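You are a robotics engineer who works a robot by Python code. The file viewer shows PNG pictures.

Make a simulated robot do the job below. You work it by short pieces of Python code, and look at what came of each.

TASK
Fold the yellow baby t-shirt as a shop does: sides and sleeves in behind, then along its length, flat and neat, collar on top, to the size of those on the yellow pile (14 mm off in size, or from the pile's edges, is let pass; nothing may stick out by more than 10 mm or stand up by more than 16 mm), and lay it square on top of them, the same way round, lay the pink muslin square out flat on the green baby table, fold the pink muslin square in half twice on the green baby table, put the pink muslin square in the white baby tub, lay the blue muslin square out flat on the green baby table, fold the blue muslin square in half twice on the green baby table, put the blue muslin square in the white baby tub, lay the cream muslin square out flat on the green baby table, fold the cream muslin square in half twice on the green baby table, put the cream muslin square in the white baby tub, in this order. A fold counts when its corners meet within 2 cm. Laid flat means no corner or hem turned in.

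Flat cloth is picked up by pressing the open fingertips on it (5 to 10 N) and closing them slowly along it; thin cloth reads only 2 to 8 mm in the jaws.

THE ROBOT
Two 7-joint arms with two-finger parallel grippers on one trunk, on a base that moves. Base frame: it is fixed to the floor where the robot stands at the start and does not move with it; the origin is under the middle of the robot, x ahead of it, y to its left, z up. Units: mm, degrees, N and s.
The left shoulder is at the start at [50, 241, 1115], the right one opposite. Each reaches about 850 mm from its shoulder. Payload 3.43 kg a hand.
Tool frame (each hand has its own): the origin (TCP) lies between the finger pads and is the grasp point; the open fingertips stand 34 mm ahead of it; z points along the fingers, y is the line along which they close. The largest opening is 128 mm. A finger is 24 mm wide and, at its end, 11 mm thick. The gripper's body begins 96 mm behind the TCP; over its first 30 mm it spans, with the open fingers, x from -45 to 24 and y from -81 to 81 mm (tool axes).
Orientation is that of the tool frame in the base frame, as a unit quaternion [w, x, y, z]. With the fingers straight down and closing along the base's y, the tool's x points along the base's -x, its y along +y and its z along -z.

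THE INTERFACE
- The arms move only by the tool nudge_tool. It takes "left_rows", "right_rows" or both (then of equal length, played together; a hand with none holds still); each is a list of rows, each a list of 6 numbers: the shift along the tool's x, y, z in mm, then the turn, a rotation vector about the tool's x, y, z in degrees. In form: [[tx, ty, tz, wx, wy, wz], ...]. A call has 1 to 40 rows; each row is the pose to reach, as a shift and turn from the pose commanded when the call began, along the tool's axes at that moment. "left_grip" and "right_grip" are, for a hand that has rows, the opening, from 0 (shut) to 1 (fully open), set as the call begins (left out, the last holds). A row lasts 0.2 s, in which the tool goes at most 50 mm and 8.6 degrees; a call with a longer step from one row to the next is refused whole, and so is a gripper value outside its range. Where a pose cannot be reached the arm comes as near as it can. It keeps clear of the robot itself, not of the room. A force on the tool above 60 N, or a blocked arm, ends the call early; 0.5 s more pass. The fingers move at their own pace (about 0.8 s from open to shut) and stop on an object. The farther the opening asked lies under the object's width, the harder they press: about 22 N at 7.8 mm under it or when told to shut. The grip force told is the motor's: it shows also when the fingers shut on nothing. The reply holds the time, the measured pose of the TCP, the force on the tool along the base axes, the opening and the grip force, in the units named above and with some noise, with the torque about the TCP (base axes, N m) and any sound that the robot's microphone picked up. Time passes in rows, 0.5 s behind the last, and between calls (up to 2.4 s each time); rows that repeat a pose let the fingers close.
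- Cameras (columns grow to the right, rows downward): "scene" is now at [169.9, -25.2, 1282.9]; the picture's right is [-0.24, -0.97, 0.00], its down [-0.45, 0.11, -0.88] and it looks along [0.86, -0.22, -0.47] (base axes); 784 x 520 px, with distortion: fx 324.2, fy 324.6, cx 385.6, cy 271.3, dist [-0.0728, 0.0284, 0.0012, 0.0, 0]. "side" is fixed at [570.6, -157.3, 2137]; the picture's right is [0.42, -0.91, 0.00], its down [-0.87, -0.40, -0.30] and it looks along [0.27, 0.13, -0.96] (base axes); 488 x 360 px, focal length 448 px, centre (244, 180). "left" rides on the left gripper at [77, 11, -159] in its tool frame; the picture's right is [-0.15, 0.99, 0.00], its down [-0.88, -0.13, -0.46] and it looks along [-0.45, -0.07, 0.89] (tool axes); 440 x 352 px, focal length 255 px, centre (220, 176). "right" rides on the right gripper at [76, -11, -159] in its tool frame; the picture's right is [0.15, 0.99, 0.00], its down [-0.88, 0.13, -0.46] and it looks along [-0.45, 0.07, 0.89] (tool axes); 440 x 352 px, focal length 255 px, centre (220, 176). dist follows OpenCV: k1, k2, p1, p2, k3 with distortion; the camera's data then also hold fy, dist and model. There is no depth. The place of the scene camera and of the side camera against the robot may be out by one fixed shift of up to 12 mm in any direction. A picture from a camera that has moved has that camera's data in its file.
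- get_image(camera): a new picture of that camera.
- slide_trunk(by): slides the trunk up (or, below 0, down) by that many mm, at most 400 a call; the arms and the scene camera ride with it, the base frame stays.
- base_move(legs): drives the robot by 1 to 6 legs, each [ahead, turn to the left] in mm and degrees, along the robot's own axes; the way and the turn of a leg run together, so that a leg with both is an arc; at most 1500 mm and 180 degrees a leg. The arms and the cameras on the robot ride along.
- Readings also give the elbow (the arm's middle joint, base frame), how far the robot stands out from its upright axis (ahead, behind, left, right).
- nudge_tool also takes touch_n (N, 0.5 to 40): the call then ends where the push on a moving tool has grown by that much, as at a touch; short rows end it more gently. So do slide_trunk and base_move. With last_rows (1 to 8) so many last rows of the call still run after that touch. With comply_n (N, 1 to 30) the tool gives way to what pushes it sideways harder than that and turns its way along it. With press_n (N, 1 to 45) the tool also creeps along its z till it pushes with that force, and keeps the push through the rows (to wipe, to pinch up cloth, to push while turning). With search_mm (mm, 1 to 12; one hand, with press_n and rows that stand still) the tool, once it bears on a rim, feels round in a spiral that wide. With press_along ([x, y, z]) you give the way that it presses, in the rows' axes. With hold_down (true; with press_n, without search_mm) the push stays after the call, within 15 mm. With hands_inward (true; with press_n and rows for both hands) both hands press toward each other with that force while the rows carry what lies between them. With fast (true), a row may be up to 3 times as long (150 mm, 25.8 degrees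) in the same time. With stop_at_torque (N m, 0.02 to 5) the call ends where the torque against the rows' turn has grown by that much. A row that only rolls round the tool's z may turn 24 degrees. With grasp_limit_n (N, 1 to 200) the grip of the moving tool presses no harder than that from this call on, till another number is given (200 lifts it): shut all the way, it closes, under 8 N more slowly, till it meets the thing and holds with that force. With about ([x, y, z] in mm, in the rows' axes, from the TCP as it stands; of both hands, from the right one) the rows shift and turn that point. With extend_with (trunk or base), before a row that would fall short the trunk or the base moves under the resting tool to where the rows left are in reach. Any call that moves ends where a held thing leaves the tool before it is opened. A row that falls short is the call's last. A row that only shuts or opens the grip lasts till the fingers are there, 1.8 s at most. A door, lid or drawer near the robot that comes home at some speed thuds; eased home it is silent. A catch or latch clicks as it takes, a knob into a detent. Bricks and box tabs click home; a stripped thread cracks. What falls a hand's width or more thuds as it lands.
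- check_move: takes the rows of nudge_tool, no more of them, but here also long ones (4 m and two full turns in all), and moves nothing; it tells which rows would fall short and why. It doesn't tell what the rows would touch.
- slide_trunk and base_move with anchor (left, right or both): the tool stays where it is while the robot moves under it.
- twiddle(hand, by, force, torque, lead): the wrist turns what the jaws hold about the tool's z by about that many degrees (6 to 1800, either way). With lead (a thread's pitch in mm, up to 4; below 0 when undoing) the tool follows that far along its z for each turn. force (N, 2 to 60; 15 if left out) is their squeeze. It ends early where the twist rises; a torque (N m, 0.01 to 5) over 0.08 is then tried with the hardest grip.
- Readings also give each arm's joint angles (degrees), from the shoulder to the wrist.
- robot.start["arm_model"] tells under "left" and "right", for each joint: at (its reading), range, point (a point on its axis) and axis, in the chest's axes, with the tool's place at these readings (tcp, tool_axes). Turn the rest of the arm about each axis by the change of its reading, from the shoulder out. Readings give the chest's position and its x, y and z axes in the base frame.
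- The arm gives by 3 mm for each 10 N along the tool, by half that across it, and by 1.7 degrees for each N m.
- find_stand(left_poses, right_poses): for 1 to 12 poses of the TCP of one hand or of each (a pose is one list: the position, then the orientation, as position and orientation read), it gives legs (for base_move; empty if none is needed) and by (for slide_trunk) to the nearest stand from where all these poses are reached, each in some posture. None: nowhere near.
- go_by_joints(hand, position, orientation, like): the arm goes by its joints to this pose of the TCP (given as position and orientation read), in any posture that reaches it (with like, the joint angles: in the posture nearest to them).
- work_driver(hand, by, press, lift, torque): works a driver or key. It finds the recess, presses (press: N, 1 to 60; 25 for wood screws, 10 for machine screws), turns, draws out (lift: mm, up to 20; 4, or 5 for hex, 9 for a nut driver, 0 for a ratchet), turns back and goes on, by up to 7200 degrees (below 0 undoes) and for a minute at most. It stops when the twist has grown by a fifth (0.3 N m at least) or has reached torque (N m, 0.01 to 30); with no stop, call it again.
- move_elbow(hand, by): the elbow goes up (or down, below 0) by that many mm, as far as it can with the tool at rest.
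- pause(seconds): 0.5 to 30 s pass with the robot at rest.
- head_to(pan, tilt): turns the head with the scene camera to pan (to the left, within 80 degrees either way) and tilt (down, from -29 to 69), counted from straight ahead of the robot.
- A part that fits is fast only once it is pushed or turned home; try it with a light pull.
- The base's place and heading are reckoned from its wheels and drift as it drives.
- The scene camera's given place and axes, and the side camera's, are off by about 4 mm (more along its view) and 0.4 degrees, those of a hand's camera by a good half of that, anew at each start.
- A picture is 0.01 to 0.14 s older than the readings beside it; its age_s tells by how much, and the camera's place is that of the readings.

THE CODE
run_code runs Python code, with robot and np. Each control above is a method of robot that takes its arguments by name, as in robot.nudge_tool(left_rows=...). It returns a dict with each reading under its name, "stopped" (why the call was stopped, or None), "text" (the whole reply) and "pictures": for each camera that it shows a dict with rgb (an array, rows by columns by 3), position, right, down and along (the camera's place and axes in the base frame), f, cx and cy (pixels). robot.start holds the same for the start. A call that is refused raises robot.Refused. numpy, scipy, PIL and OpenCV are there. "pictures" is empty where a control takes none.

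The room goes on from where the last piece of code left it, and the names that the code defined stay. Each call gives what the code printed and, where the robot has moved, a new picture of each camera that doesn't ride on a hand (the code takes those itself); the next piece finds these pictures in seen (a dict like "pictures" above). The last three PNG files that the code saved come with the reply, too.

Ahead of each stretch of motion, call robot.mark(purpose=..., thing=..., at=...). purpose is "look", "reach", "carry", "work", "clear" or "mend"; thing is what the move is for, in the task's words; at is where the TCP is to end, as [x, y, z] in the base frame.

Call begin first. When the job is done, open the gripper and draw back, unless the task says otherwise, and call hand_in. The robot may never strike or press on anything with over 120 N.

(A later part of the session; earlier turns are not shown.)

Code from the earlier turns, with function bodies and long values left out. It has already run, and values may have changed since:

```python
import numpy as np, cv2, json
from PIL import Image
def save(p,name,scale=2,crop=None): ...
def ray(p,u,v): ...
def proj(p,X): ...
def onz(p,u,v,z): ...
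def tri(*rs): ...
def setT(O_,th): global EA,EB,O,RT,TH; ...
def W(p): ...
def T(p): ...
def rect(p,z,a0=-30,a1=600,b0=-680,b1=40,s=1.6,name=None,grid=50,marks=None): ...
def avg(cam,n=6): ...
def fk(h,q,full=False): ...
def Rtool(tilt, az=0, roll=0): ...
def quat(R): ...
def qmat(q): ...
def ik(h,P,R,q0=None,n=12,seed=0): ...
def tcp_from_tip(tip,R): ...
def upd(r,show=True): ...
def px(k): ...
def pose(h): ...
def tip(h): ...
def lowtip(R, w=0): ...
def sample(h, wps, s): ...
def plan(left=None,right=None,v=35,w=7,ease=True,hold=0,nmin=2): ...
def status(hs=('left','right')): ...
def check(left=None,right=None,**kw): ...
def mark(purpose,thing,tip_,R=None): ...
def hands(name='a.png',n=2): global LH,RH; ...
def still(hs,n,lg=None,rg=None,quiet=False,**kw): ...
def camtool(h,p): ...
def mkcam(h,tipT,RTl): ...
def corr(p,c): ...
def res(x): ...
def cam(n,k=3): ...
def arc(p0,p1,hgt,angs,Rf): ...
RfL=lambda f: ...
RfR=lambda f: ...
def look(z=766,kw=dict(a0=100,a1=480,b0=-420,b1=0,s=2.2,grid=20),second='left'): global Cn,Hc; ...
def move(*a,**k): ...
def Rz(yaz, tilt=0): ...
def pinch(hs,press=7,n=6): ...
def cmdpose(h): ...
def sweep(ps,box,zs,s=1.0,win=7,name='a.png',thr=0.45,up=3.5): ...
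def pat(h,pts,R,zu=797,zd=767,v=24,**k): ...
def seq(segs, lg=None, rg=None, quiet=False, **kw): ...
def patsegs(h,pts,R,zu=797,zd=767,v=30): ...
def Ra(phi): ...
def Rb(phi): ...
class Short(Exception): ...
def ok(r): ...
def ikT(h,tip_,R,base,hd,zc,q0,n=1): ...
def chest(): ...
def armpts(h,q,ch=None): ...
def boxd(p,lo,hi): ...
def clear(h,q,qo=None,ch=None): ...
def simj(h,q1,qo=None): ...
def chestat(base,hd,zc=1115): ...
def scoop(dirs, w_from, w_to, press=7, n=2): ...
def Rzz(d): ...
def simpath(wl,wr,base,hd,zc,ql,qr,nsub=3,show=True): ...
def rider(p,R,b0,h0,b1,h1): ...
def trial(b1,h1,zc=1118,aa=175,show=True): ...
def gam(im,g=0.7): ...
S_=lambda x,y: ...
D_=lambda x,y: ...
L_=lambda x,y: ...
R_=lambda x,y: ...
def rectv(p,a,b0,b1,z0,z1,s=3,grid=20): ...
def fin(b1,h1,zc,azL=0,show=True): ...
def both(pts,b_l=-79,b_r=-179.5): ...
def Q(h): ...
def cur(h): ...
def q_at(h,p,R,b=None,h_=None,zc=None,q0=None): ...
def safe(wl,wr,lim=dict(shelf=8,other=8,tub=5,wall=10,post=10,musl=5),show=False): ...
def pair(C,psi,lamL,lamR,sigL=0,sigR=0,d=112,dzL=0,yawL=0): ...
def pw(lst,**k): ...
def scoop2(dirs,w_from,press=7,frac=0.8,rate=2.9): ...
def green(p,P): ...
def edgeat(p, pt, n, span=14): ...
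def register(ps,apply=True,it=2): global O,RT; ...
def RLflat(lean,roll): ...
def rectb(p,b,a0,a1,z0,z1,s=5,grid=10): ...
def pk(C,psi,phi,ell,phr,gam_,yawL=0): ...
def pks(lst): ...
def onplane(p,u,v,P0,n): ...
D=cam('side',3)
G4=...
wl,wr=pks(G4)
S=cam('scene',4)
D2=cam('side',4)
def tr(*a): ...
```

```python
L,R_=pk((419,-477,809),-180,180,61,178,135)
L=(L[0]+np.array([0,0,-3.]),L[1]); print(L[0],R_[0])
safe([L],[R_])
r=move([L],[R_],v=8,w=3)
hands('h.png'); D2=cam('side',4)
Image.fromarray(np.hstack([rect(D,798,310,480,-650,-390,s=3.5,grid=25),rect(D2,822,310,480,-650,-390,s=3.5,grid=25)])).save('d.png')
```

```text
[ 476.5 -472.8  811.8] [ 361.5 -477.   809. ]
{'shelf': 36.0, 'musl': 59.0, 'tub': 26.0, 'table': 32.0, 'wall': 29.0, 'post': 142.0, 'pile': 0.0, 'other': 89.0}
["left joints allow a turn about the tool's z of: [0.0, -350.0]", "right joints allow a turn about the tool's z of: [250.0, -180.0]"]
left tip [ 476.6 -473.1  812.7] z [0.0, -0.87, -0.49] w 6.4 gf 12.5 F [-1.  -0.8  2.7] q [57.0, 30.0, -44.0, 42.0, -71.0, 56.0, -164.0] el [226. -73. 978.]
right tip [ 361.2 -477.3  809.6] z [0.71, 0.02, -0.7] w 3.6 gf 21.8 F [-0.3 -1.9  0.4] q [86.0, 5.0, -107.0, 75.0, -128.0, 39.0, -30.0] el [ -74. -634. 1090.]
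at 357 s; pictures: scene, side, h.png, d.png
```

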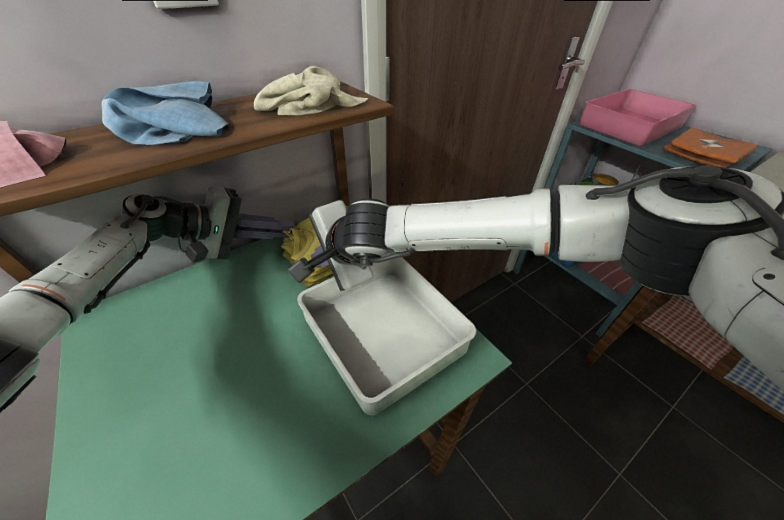

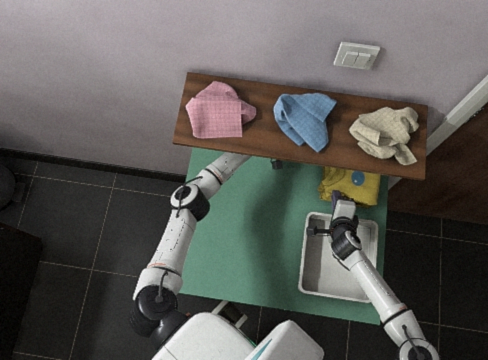

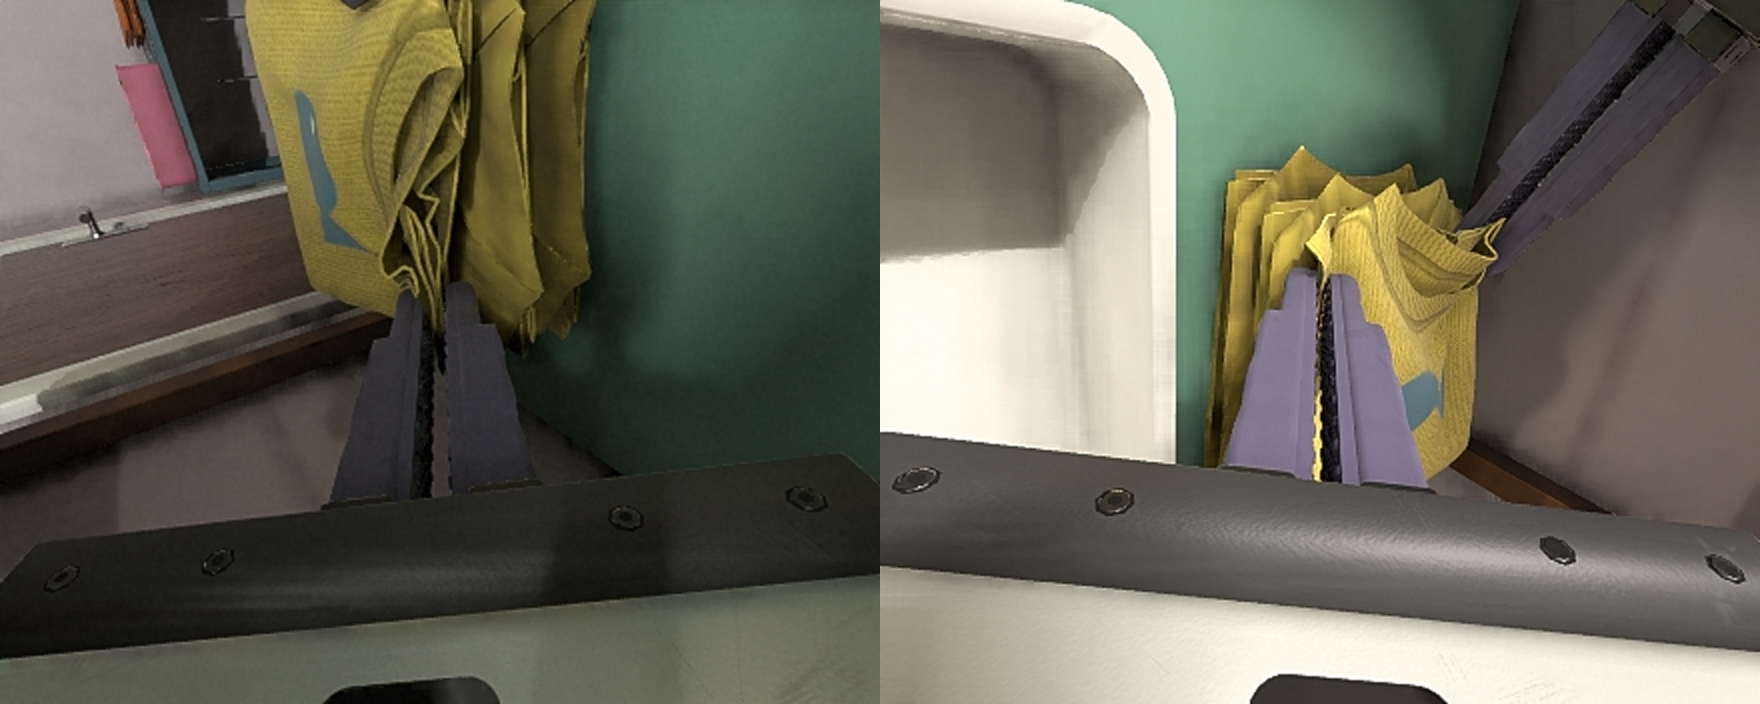

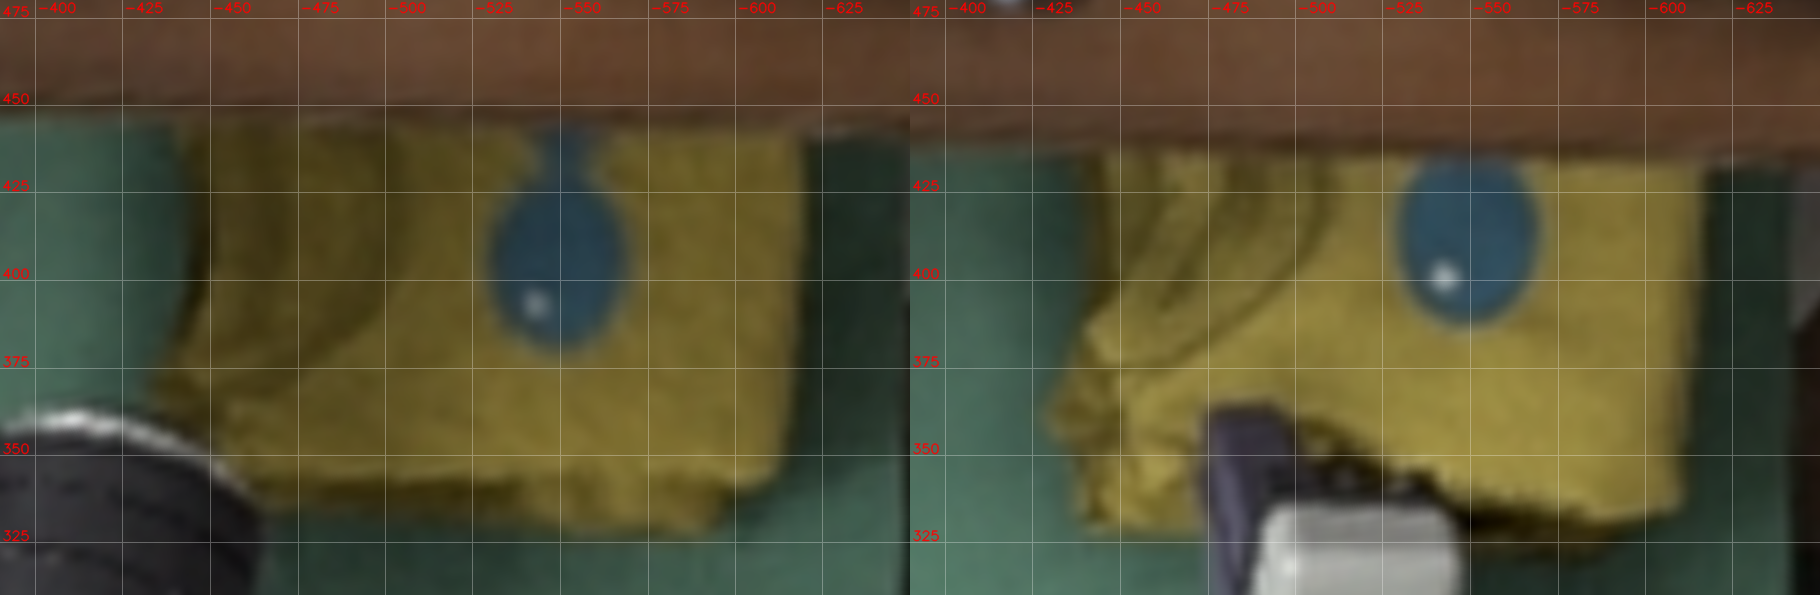

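```python
p,R=cur('left')
wl=[(p+np.array([0,1,4.]),R),(p+np.array([0,25,9.]),R),(p+np.array([-2,62,22.]),R),(p+np.array([-25,100,45.]),Ra(4)@R)]
safe(wl,None)
mark('clear','yellow baby t-shirt',*wl[-1])
r=seq([dict(left=wl[:1],v=3,hold=2),dict(left=wl[1:],v=16)],lg=20)
hands('h.png')
```

```text
{'shelf': -7.0, 'musl': 15.0, 'tub': 26.0, 'table': 33.0, 'wall': 29.0, 'post': 79.0, 'pile': 0.0, 'other': 90.0}
0 0.0 e 0.0 0.0 [  55   28  -34   42  -80   60 -163] [  79    6  -96   75 -132   45  -37] [43, 67, 26, 33, 29, 143, 0, 90]
0 1.0 e 0.0 0.0 [  55   28  -34   43  -80   60 -162] [  79    6  -96   75 -132   45  -37] [41, 64, 26, 33, 29, 142, 0, 90]
1 1.0 e 0.0 0.0 [  52   32  -33   48  -80   61 -161] [  79    6  -96   75 -132   45  -37] [41, 63, 26, 33, 29, 121, 0, 91]
2 1.0 e 0.0 0.0 [  48   37  -29   55  -80   63 -158] [  79    6  -96   75 -132   45  -37] [32, 54, 26, 33, 31, 92, 0, 102]
3 1.0 e 0.0 0.0 [  45   47  -32   70  -78   63 -148] [  79    6  -96   75 -132   45  -37] [-7, 15, 26, 33, 54, 79, 0, 115]
{'shelf': -7.0, 'musl': 15.0, 'tub': 26.0, 'table': 33.0, 'wall': 29.0, 'post': 79.0, 'pile': 0.0, 'other': 90.0}
Traceback (most recent call last):
  File "code163", line 3, in <module>
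    safe(wl,None)
    ~~~~^^^^^^^^^
  File "code88", line 11, in safe
    if bad: print('\n'.join(txt)); raise Short('clearance '+str(bad))
                                   ^^^^^^^^^^^^^^^^^^^^^^^^^^^^^^^^^^
Short: clearance ['shelf']
at 357 s; pictures: none, as the robot has not moved
```

```python
wl=[(p+np.array([0,1,4.]),R),(p+np.array([0,25,9.]),R),(p+np.array([-2,58,20.]),Ra(-2)@R),(p+np.array([-15,80,32.]),Ra(-4)@R)]
safe(wl,None)
mark('clear','yellow baby t-shirt',*wl[-1])
r=seq([dict(left=wl[:1],v=3,hold=2),dict(left=wl[1:],v=16)],lg=20)
hands('h.png')
```

```text
{'shelf': 39.0, 'musl': 61.0, 'tub': 26.0, 'table': 33.0, 'wall': 29.0, 'post': 75.0, 'pile': 0.0, 'other': 90.0}
t 360.4 rows 14
left tip [ 461.4 -393.1  844.9] z [0.01, -0.9, -0.43] w 19.6 gf 0.2 F [-0.7 -0.8  0.9] q [46.0, 46.0, -38.0, 62.0, -64.0, 56.0, -161.0] el [212.  21. 970.]
at 360 s; pictures: scene, side, h.png
```

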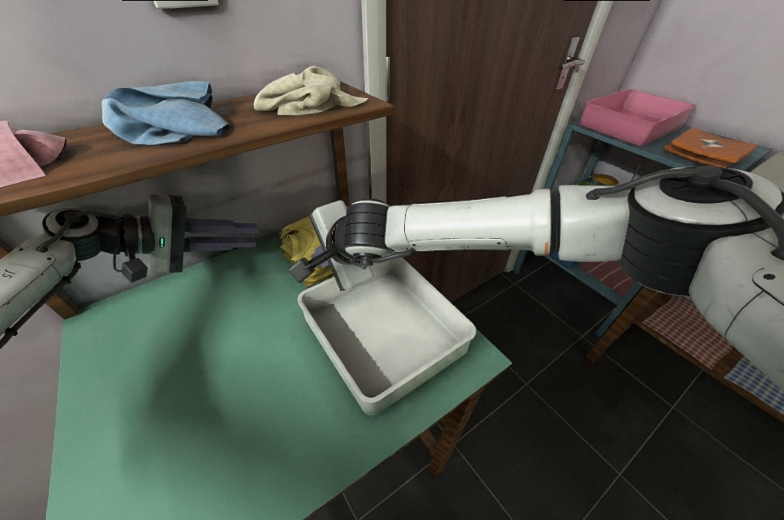

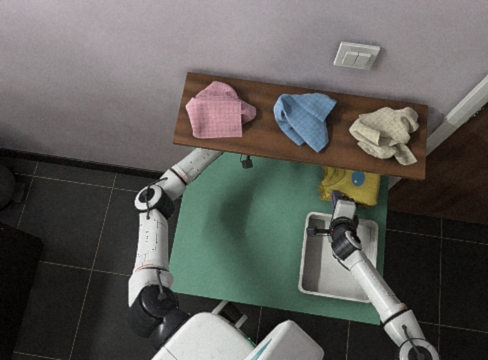

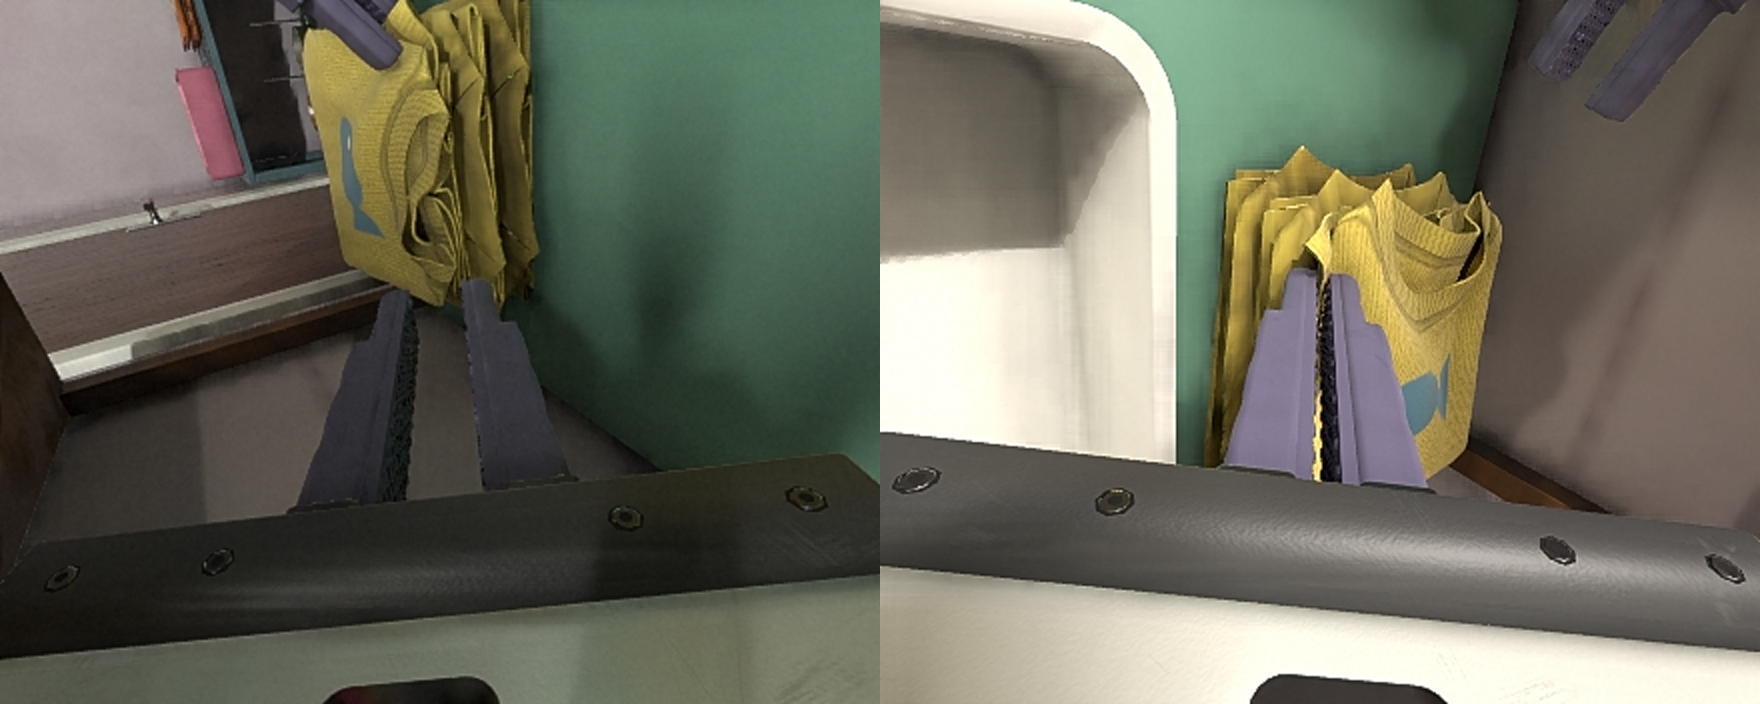

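```python
p,R=cur('right')
wr=[(p+np.array([0,0,4.]),R),(p+np.array([-16,0,7.]),R),(p+np.array([-34,0,18.]),R),(p+np.array([-55,-12,60.]),R),(p+np.array([-75,-90,110.]),R)]
safe(None,wr)
mark('clear','yellow baby t-shirt',*wr[-1])
r=seq([dict(right=wr[:1],v=3,hold=2),dict(right=wr[1:3],v=9),dict(right=wr[3:],v=30)],rg=18)
hands('h.png'); S=cam('scene',4); save(S,'s.png',7,(250,180,410,310)); D2=cam('side',4)
Image.fromarray(np.hstack([rect(D,798,310,480,-650,-390,s=3.5,grid=25),rect(D2,820,310,480,-650,-390,s=3.5,grid=25)])).save('d.png')
```

```text
{'shelf': 38.0, 'musl': 60.0, 'tub': 16.0, 'table': 33.0, 'wall': 45.0, 'post': 76.0, 'pile': 0.0, 'other': 104.0}
t 364.8 rows 20
right tip [ 285.7 -567.5  919.3] z [0.71, 0.02, -0.7] w 17.6 gf 0.1 F [-0.8 -1.1  0. ] q [100.0, 28.0, -104.0, 96.0, -114.0, 43.0, -40.0] el [-165. -717. 1160.]
at 365 s; pictures: scene, side, h.png, s.png, d.png
```

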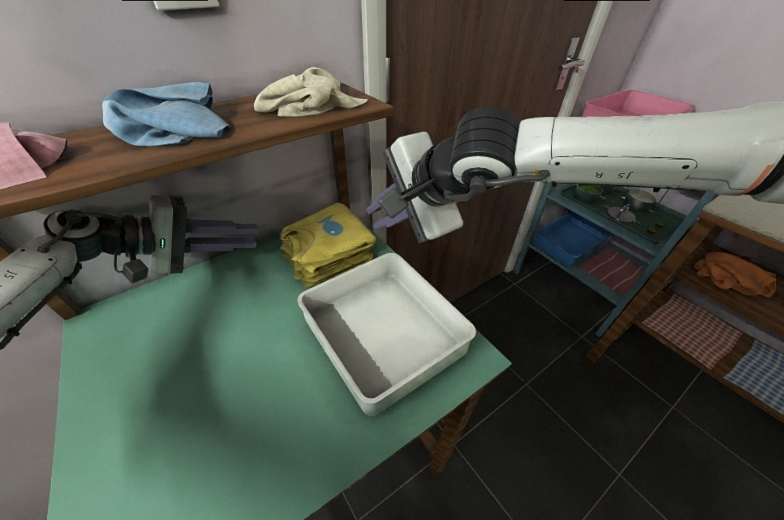

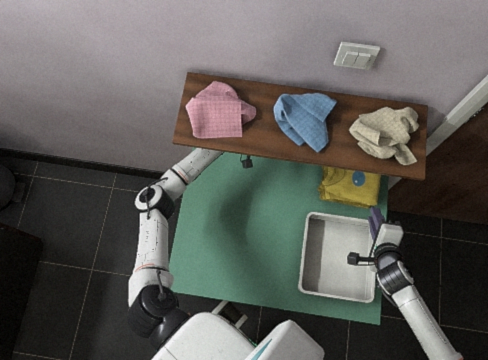

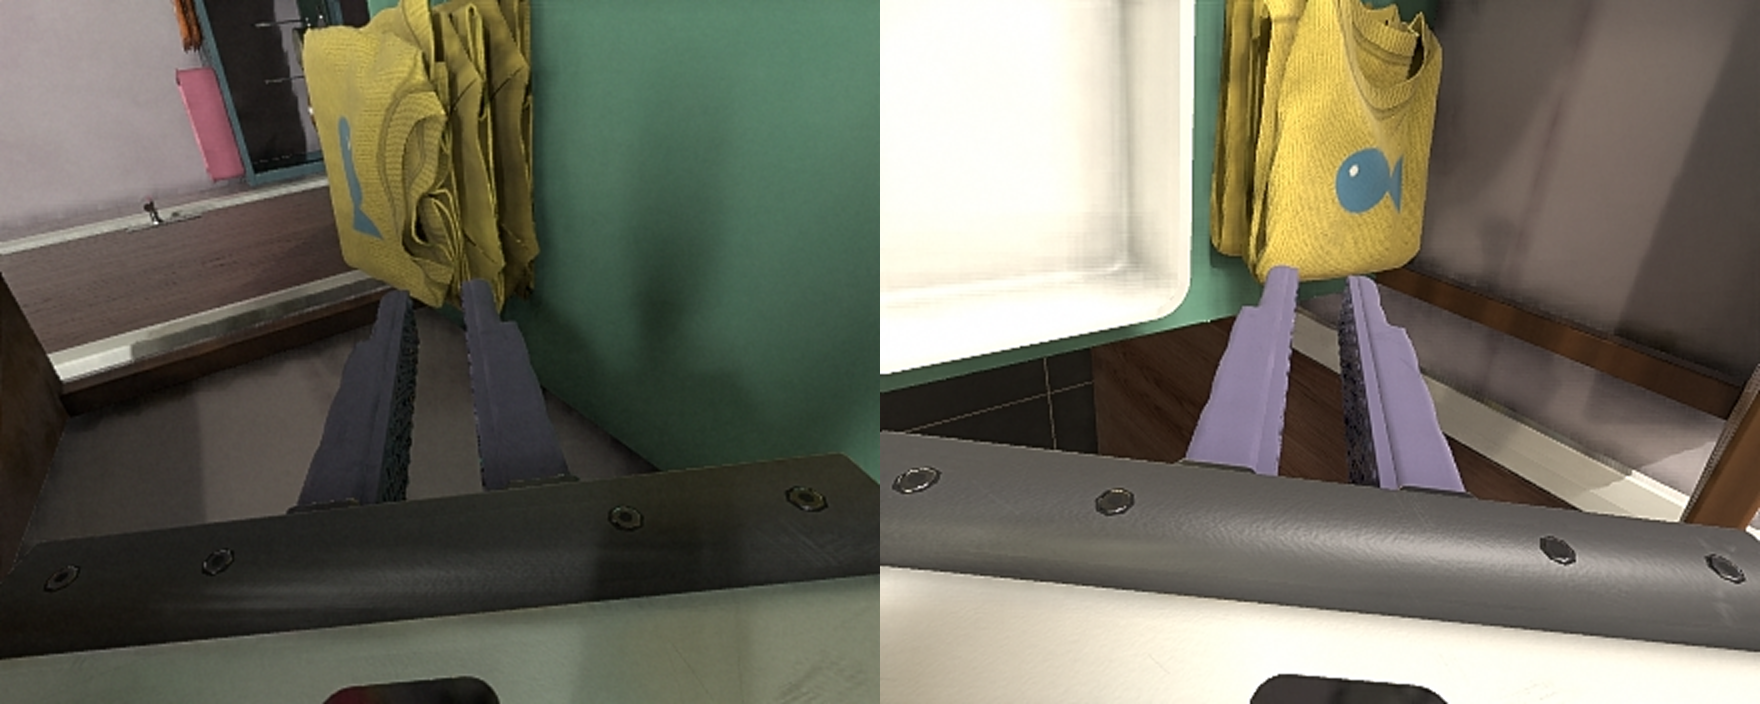

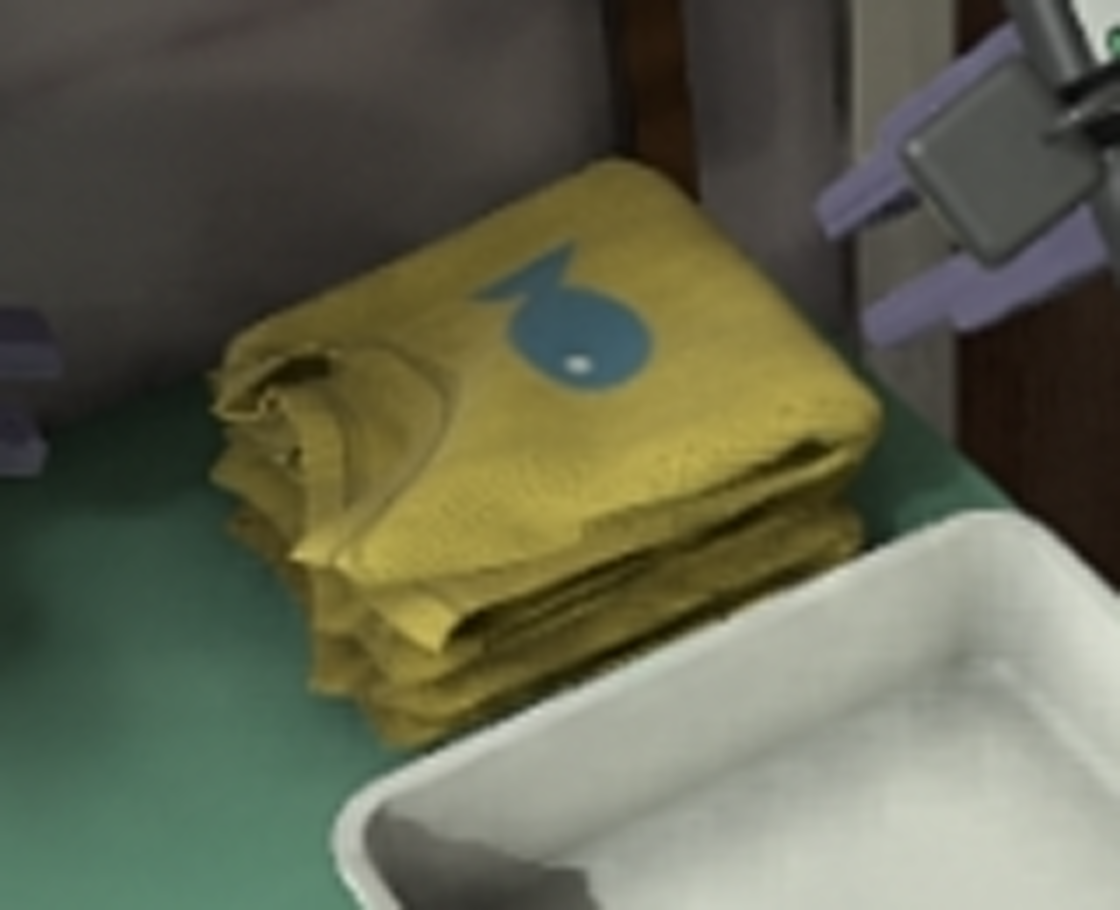

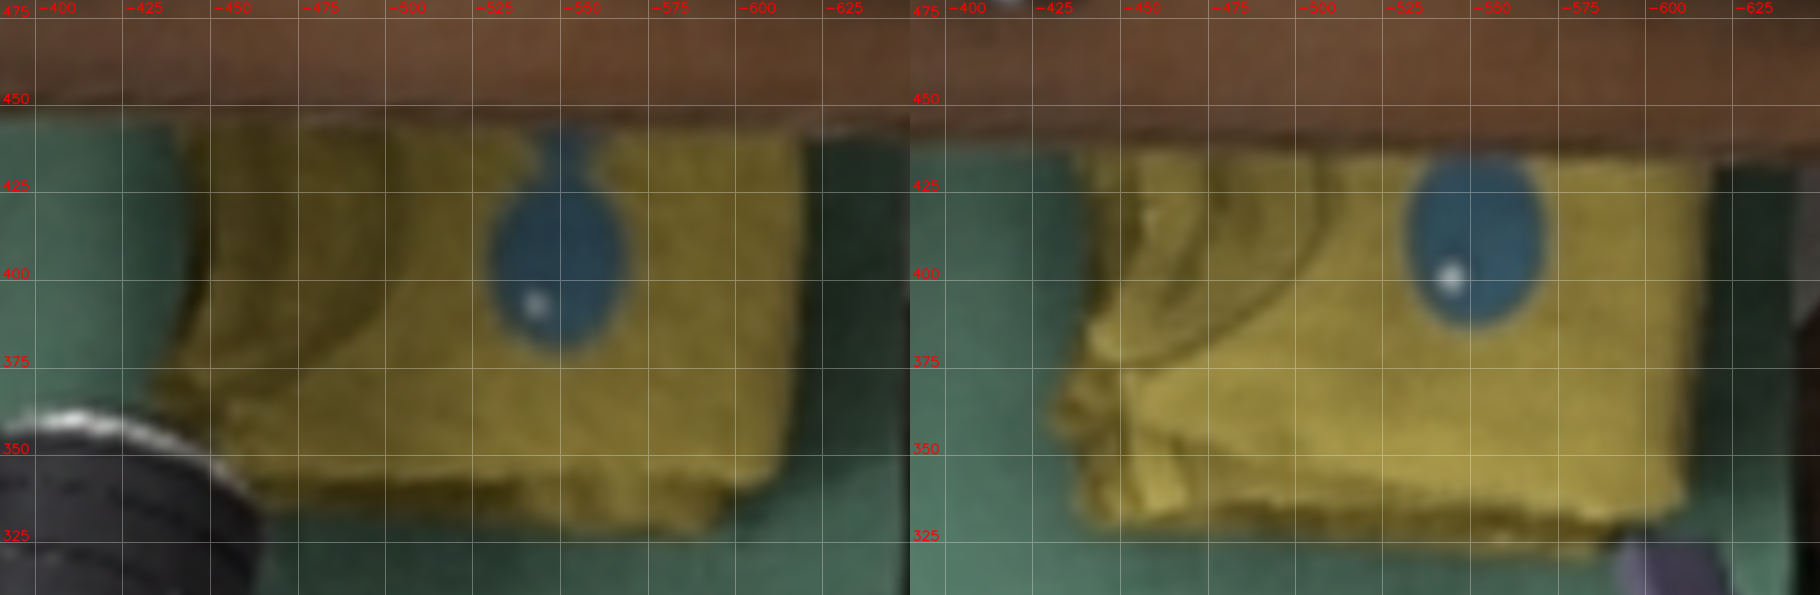

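```python
hands('h.png',4)
Z=sweep([RH,S],(325,515,-625,-420),np.arange(795,850,1.0),name='z.png',up=4)
save(RH,'r.png',6,(150,0,300,150)); save(LH,'l.png',6,(140,0,290,170))
```

```text
at 365 s; pictures: z.png, r.png, l.png
```

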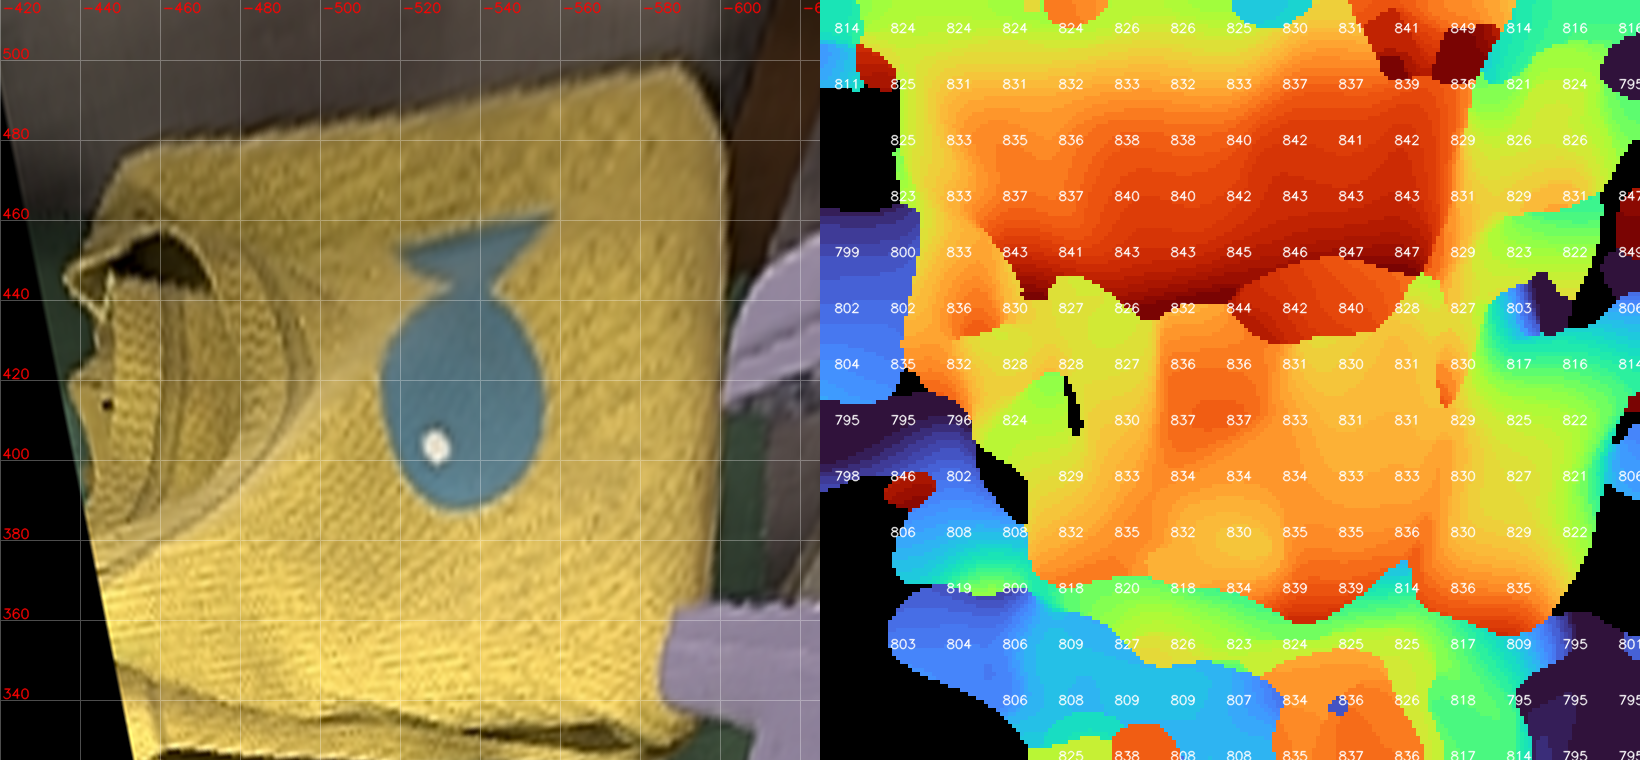

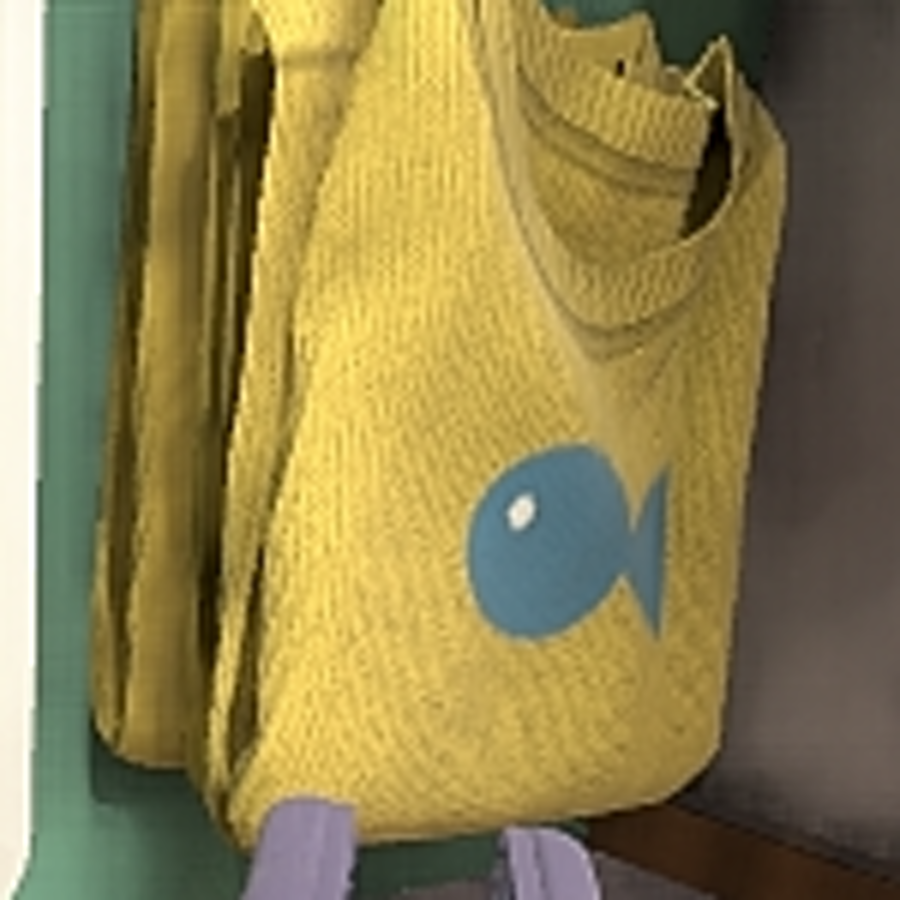

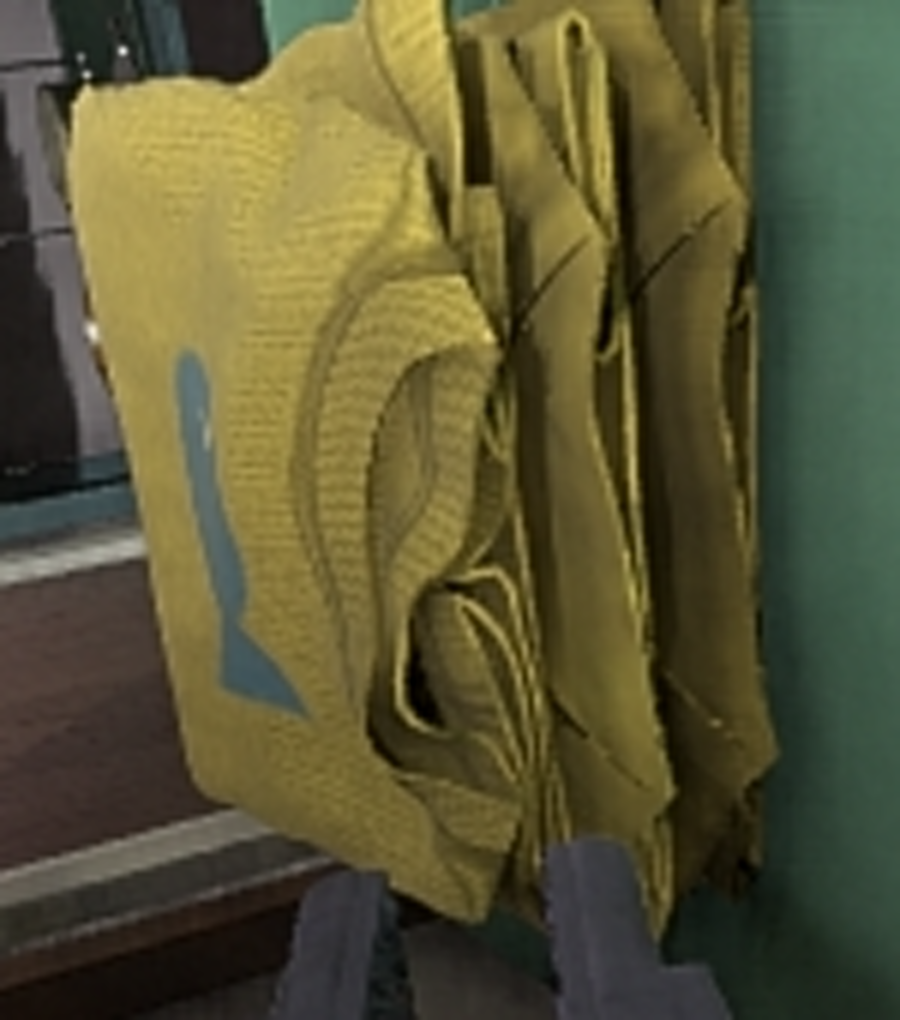

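```python
Image.fromarray(np.hstack([rectb(LH,-585,330,520,760,870,s=4.5),rectb(LH,-440,330,520,760,870,s=4.5)])).save('l.png')
Image.fromarray(np.hstack([rectv(S,342,-625,-415,750,860,s=4),rectv(RH,342,-625,-415,750,860,s=4)])).save('v.png')
# side camera corrected by the pile's earlier offset
Dc=dict(D2); Dc['position']=np.array(D2['position'])+RT@np.array([6,10,0.])
print('eye',tr(ray(RH,150+521/6,511/6),ray(LH,140+207/6,435/6)), tr(ray(RH,150+521/6,511/6),ray(Dc,*proj(D2,W(np.array([[401,-544.5,820.]])))[0])))
print('tail L',tr(ray(RH,150+669/6,460/6),ray(LH,140+312/6,717/6)))
print('tail R',tr(ray(RH,150+659/6,645/6),ray(LH,140+220/6,686/6)))
print('far collar tip',tr(ray(RH,150+724/6,37/6),ray(LH,140+517/6,800/6)))
print('near collar tip',tr(ray(S,250+290/7,180+556/7),ray(LH,140+498/6,348/6)))
print('near hem corner',tr(ray(S,250+445/7,180+652/7),ray(Dc,*proj(D2,W(np.array([[334,-455,820.]])))[0])))
```

```text
eye (array([ 405.9, -529.4,  828.6]), array([1.5, 1.5])) (array([ 403.6, -530.7,  829. ]), array([1.8, 1.8]))
tail L (array([ 462.3, -517.9,  822.9]), array([0.7, 0.7]))
tail R (array([ 460.9, -559.6,  830.5]), array([0.4, 0.4]))
far collar tip (array([ 462. , -432.8,  817.6]), array([0.6, 0.6]))
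near collar tip (array([ 395.2, -431.5,  810.6]), array([1.3, 1.3]))
near hem corner (array([ 345.6, -451.3,  798.5]), array([3.1, 3.1]))
at 365 s; pictures: l.png, v.png
```

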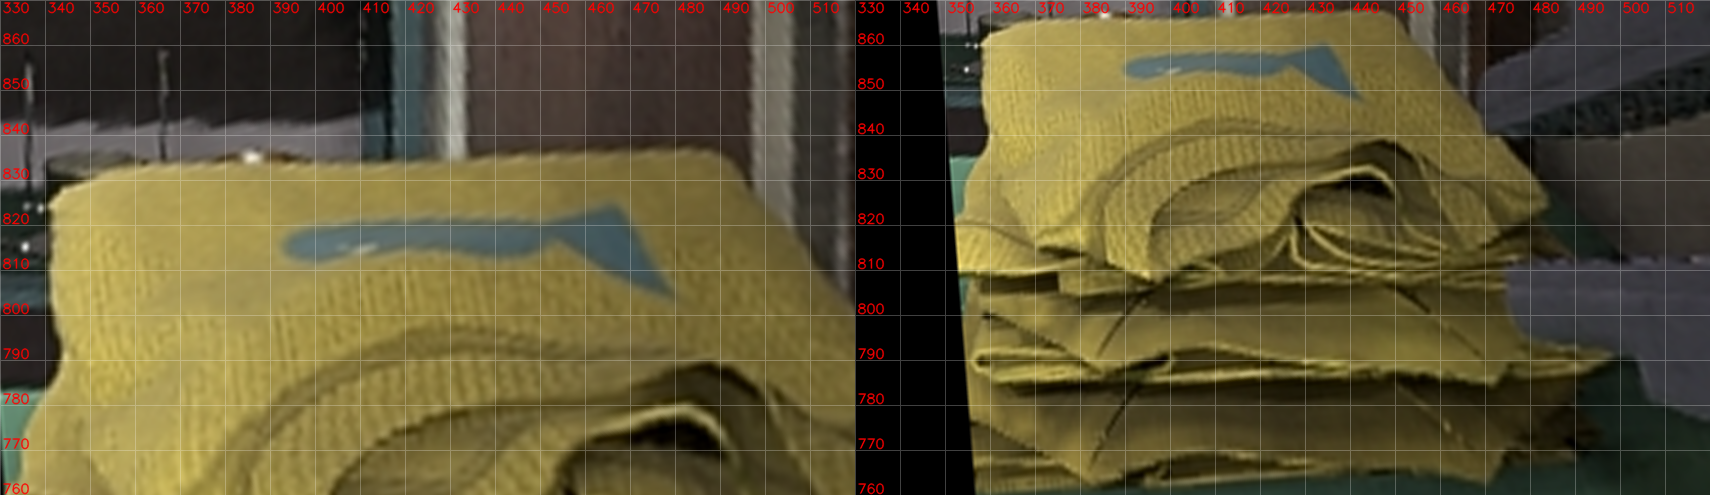

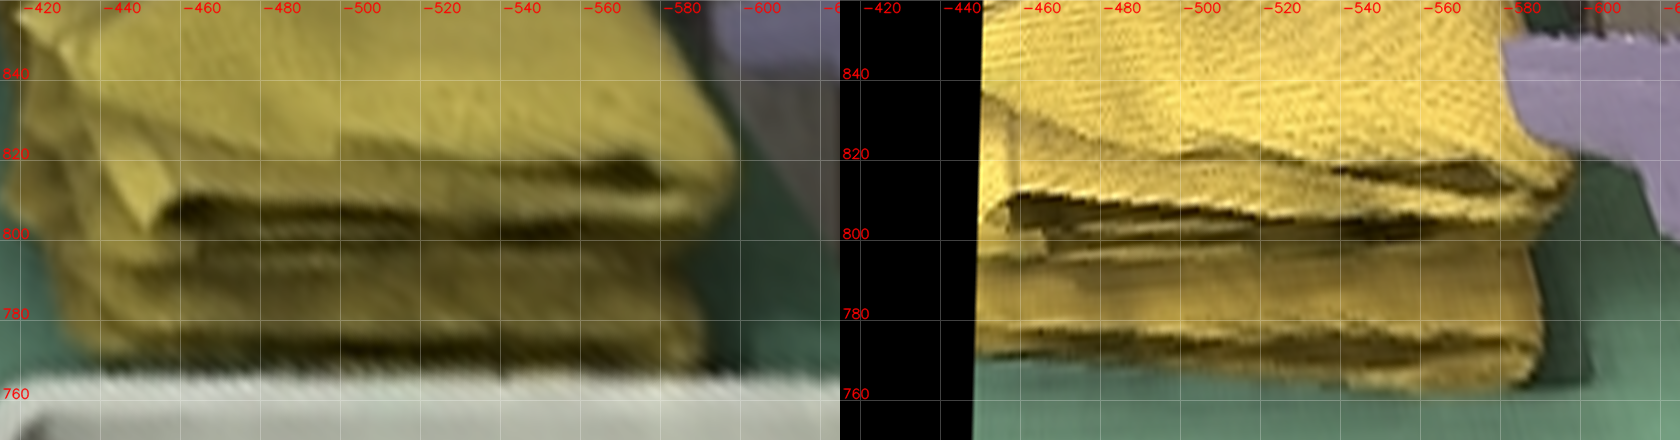

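```python
RP=pose('right')[1]; RP=Rzz(-180)@Ra(180)@Rb(-135)@Rz(0,0); print(RP.round(2))
def ct(a,b,z): return np.array([a+8,b,z+8.])   # contact edge of the lower finger -> tip centre
wr=[(ct(345,-583,868),RP),(ct(372,-584,836),RP)]
safe(None,wr+[(ct(372,-584,803),RP),(ct(480,-584,803),RP)])
mark('work','yellow baby t-shirt',ct(372,-584,806),RP)
r=move(right=wr,rg=0,v=30)
r=move(right=[(ct(372,-584,800),RP)],v=5,ease=False,touch_n=7)
r=still(['right'],2)
hands('h.png')
```

```text
[[-0.   0.7  0.7]
 [ 1.   0.   0. ]
 [-0.   0.7 -0.7]]
{'shelf': 39.0, 'musl': 61.0, 'tub': 29.0, 'table': 35.0, 'wall': 45.0, 'post': 76.0, 'pile': 0.0, 'other': 157.0}
["right joints allow a turn about the tool's z of: [270.0, -120.0]"]
right tip [ 379.1 -584.5  843.5] z [0.71, 0.0, -0.71] w 0.0 gf 17.0 F [-0.4 -1.6 -0.2] q [89.0, 11.0, -105.0, 65.0, -108.0, 35.0, -57.0] el [ -93. -661. 1105.]
STOPPED: stopped in row 8 (right hand): the force on the tool changed by as much as was asked; the commanded pose now lies on the row's line, as far along as the tool got
right off by 9.5
["right joints allow a turn about the tool's z of: [270.0, -120.0]", "stopped in row 8 (right hand): the force on the tool changed by as much as was asked; the commanded pose now lies on the row's line, as far along as the tool got"]
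right tip [ 380.4 -584.1  817.5] z [0.71, 0.0, -0.71] w 0.0 gf 17.7 F [-0.1 -2.1  2.3] q [86.0, 10.0, -106.0, 63.0, -110.0, 33.0, -56.0] el [ -91. -656. 1090.]
['left_mean force: [0.07, -0.53, -0.5]', 'right_mean force: [0.6, -2.11, 2.79]']
t 369.4
right tip [ 380.4 -583.9  817.3] z [0.71, 0.0, -0.71] w 0.0 gf 17.3 F [ 0.  -2.3  2.8] q [86.0, 10.0, -106.0, 63.0, -110.0, 33.0, -56.0] el [ -91. -656. 1090.]
at 369 s; pictures: scene, side, h.png
```

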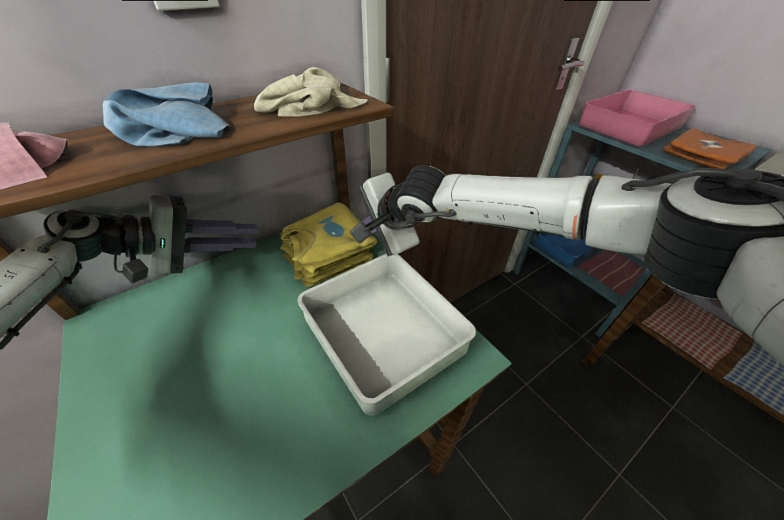

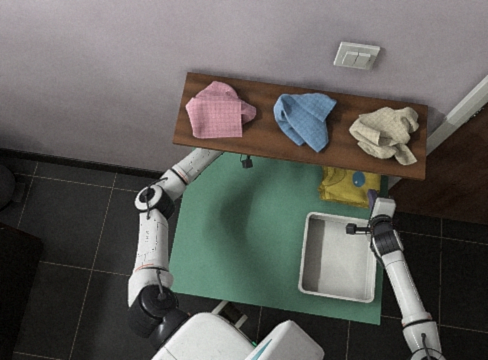

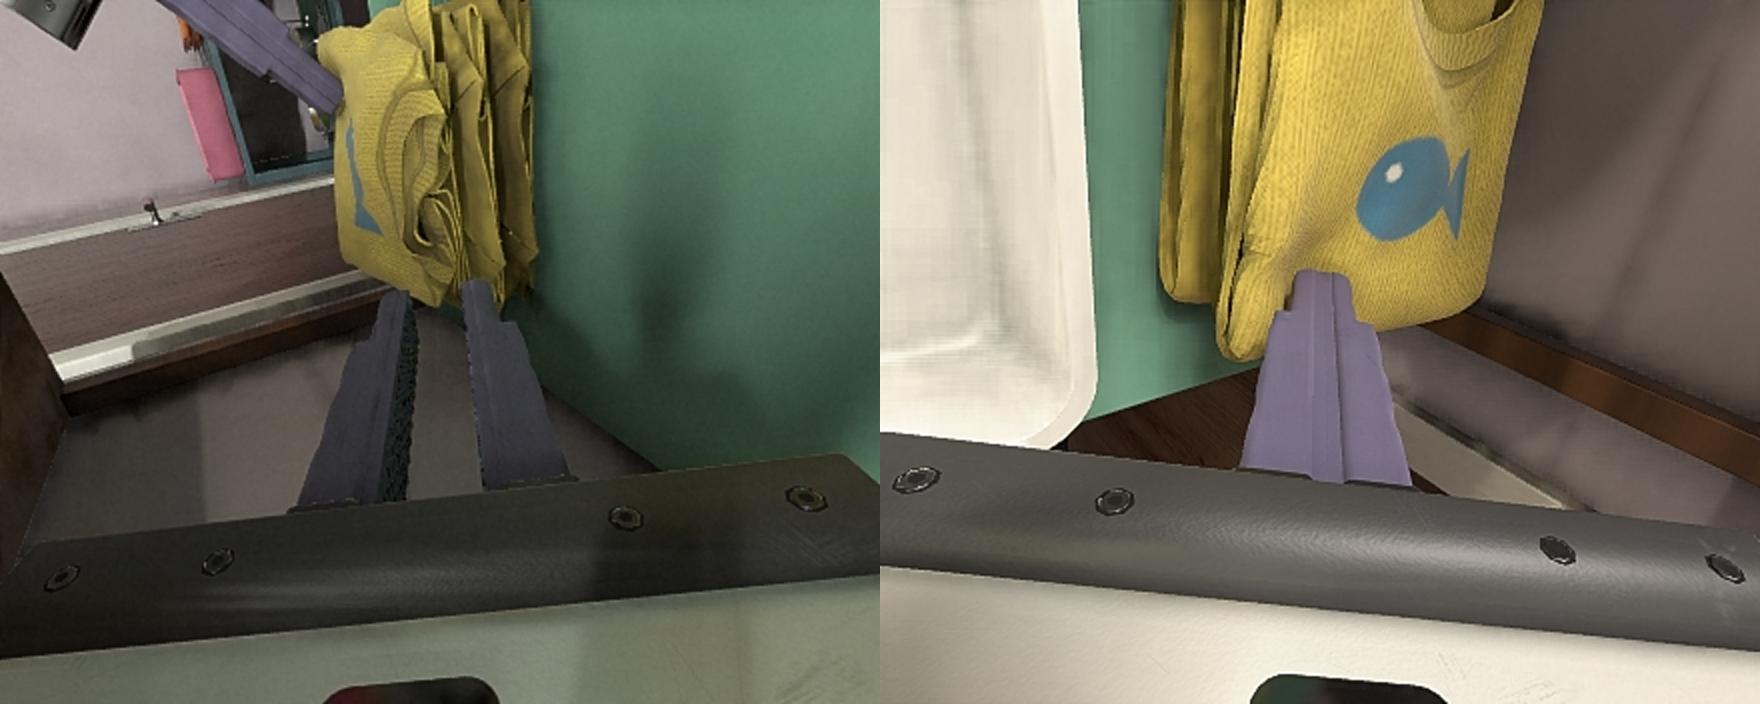

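```python
def pats(pts,R,zu,zd,f=ct,v=22,h='right',first_lift=None):
    sg=[]; prev=first_lift
    for p in pts:
        wp=[]
        if prev is not None: wp.append((f(prev[0],prev[1],zu-6),R))
        wp+=[(f(p[0],p[1],zu),R)]
        sg.append({h:wp,'v':v}); z=p[2] if len(p)>2 else zd
        sg.append({h:[(f(p[0],p[1],z+6),R),(f(p[0],p[1],z),R)],'v':14,'hold':1}); prev=p
    return sg
sg=pats([(410,-586),(446,-586),(478,-584)],RP,838,808,first_lift=(372,-584))
sg.append(dict(right=[(ct(474,-582,838),RP),(ct(410,-530,862),RP),(ct(388,-475,850),RP)],v=25))
safe(None,[w for s in sg for w in s['right']])
r=seq(sg)
hands('h.png',3)
Image.fromarray(np.hstack([rectb(LH,-585,330,520,760,870,s=4.5),rectb(LH,-440,330,520,760,870,s=4.5)])).save('l.png')
```

```text
{'shelf': 9.0, 'musl': 36.0, 'tub': 34.0, 'table': 40.0, 'wall': 45.0, 'post': 76.0, 'pile': 5.0, 'other': 73.0}
['right hand out of reach, approached as far as the arm can: row 25 (row 25: the arm is stretched; short by 14.0 mm and 0.0 degrees)']
right off by 91.5
t 376.4 rows 43
right tip [ 443.3 -547.5  828.6] z [0.71, 0.0, -0.71] w 0.0 gf 17.7 F [-0.3 -1.6 -0.1] q [90.0, -11.0, -124.0, 36.0, -71.0, 27.0, -76.0] el [ -35. -564. 1106.]
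at 376 s; pictures: scene, side, h.png, l.png
```

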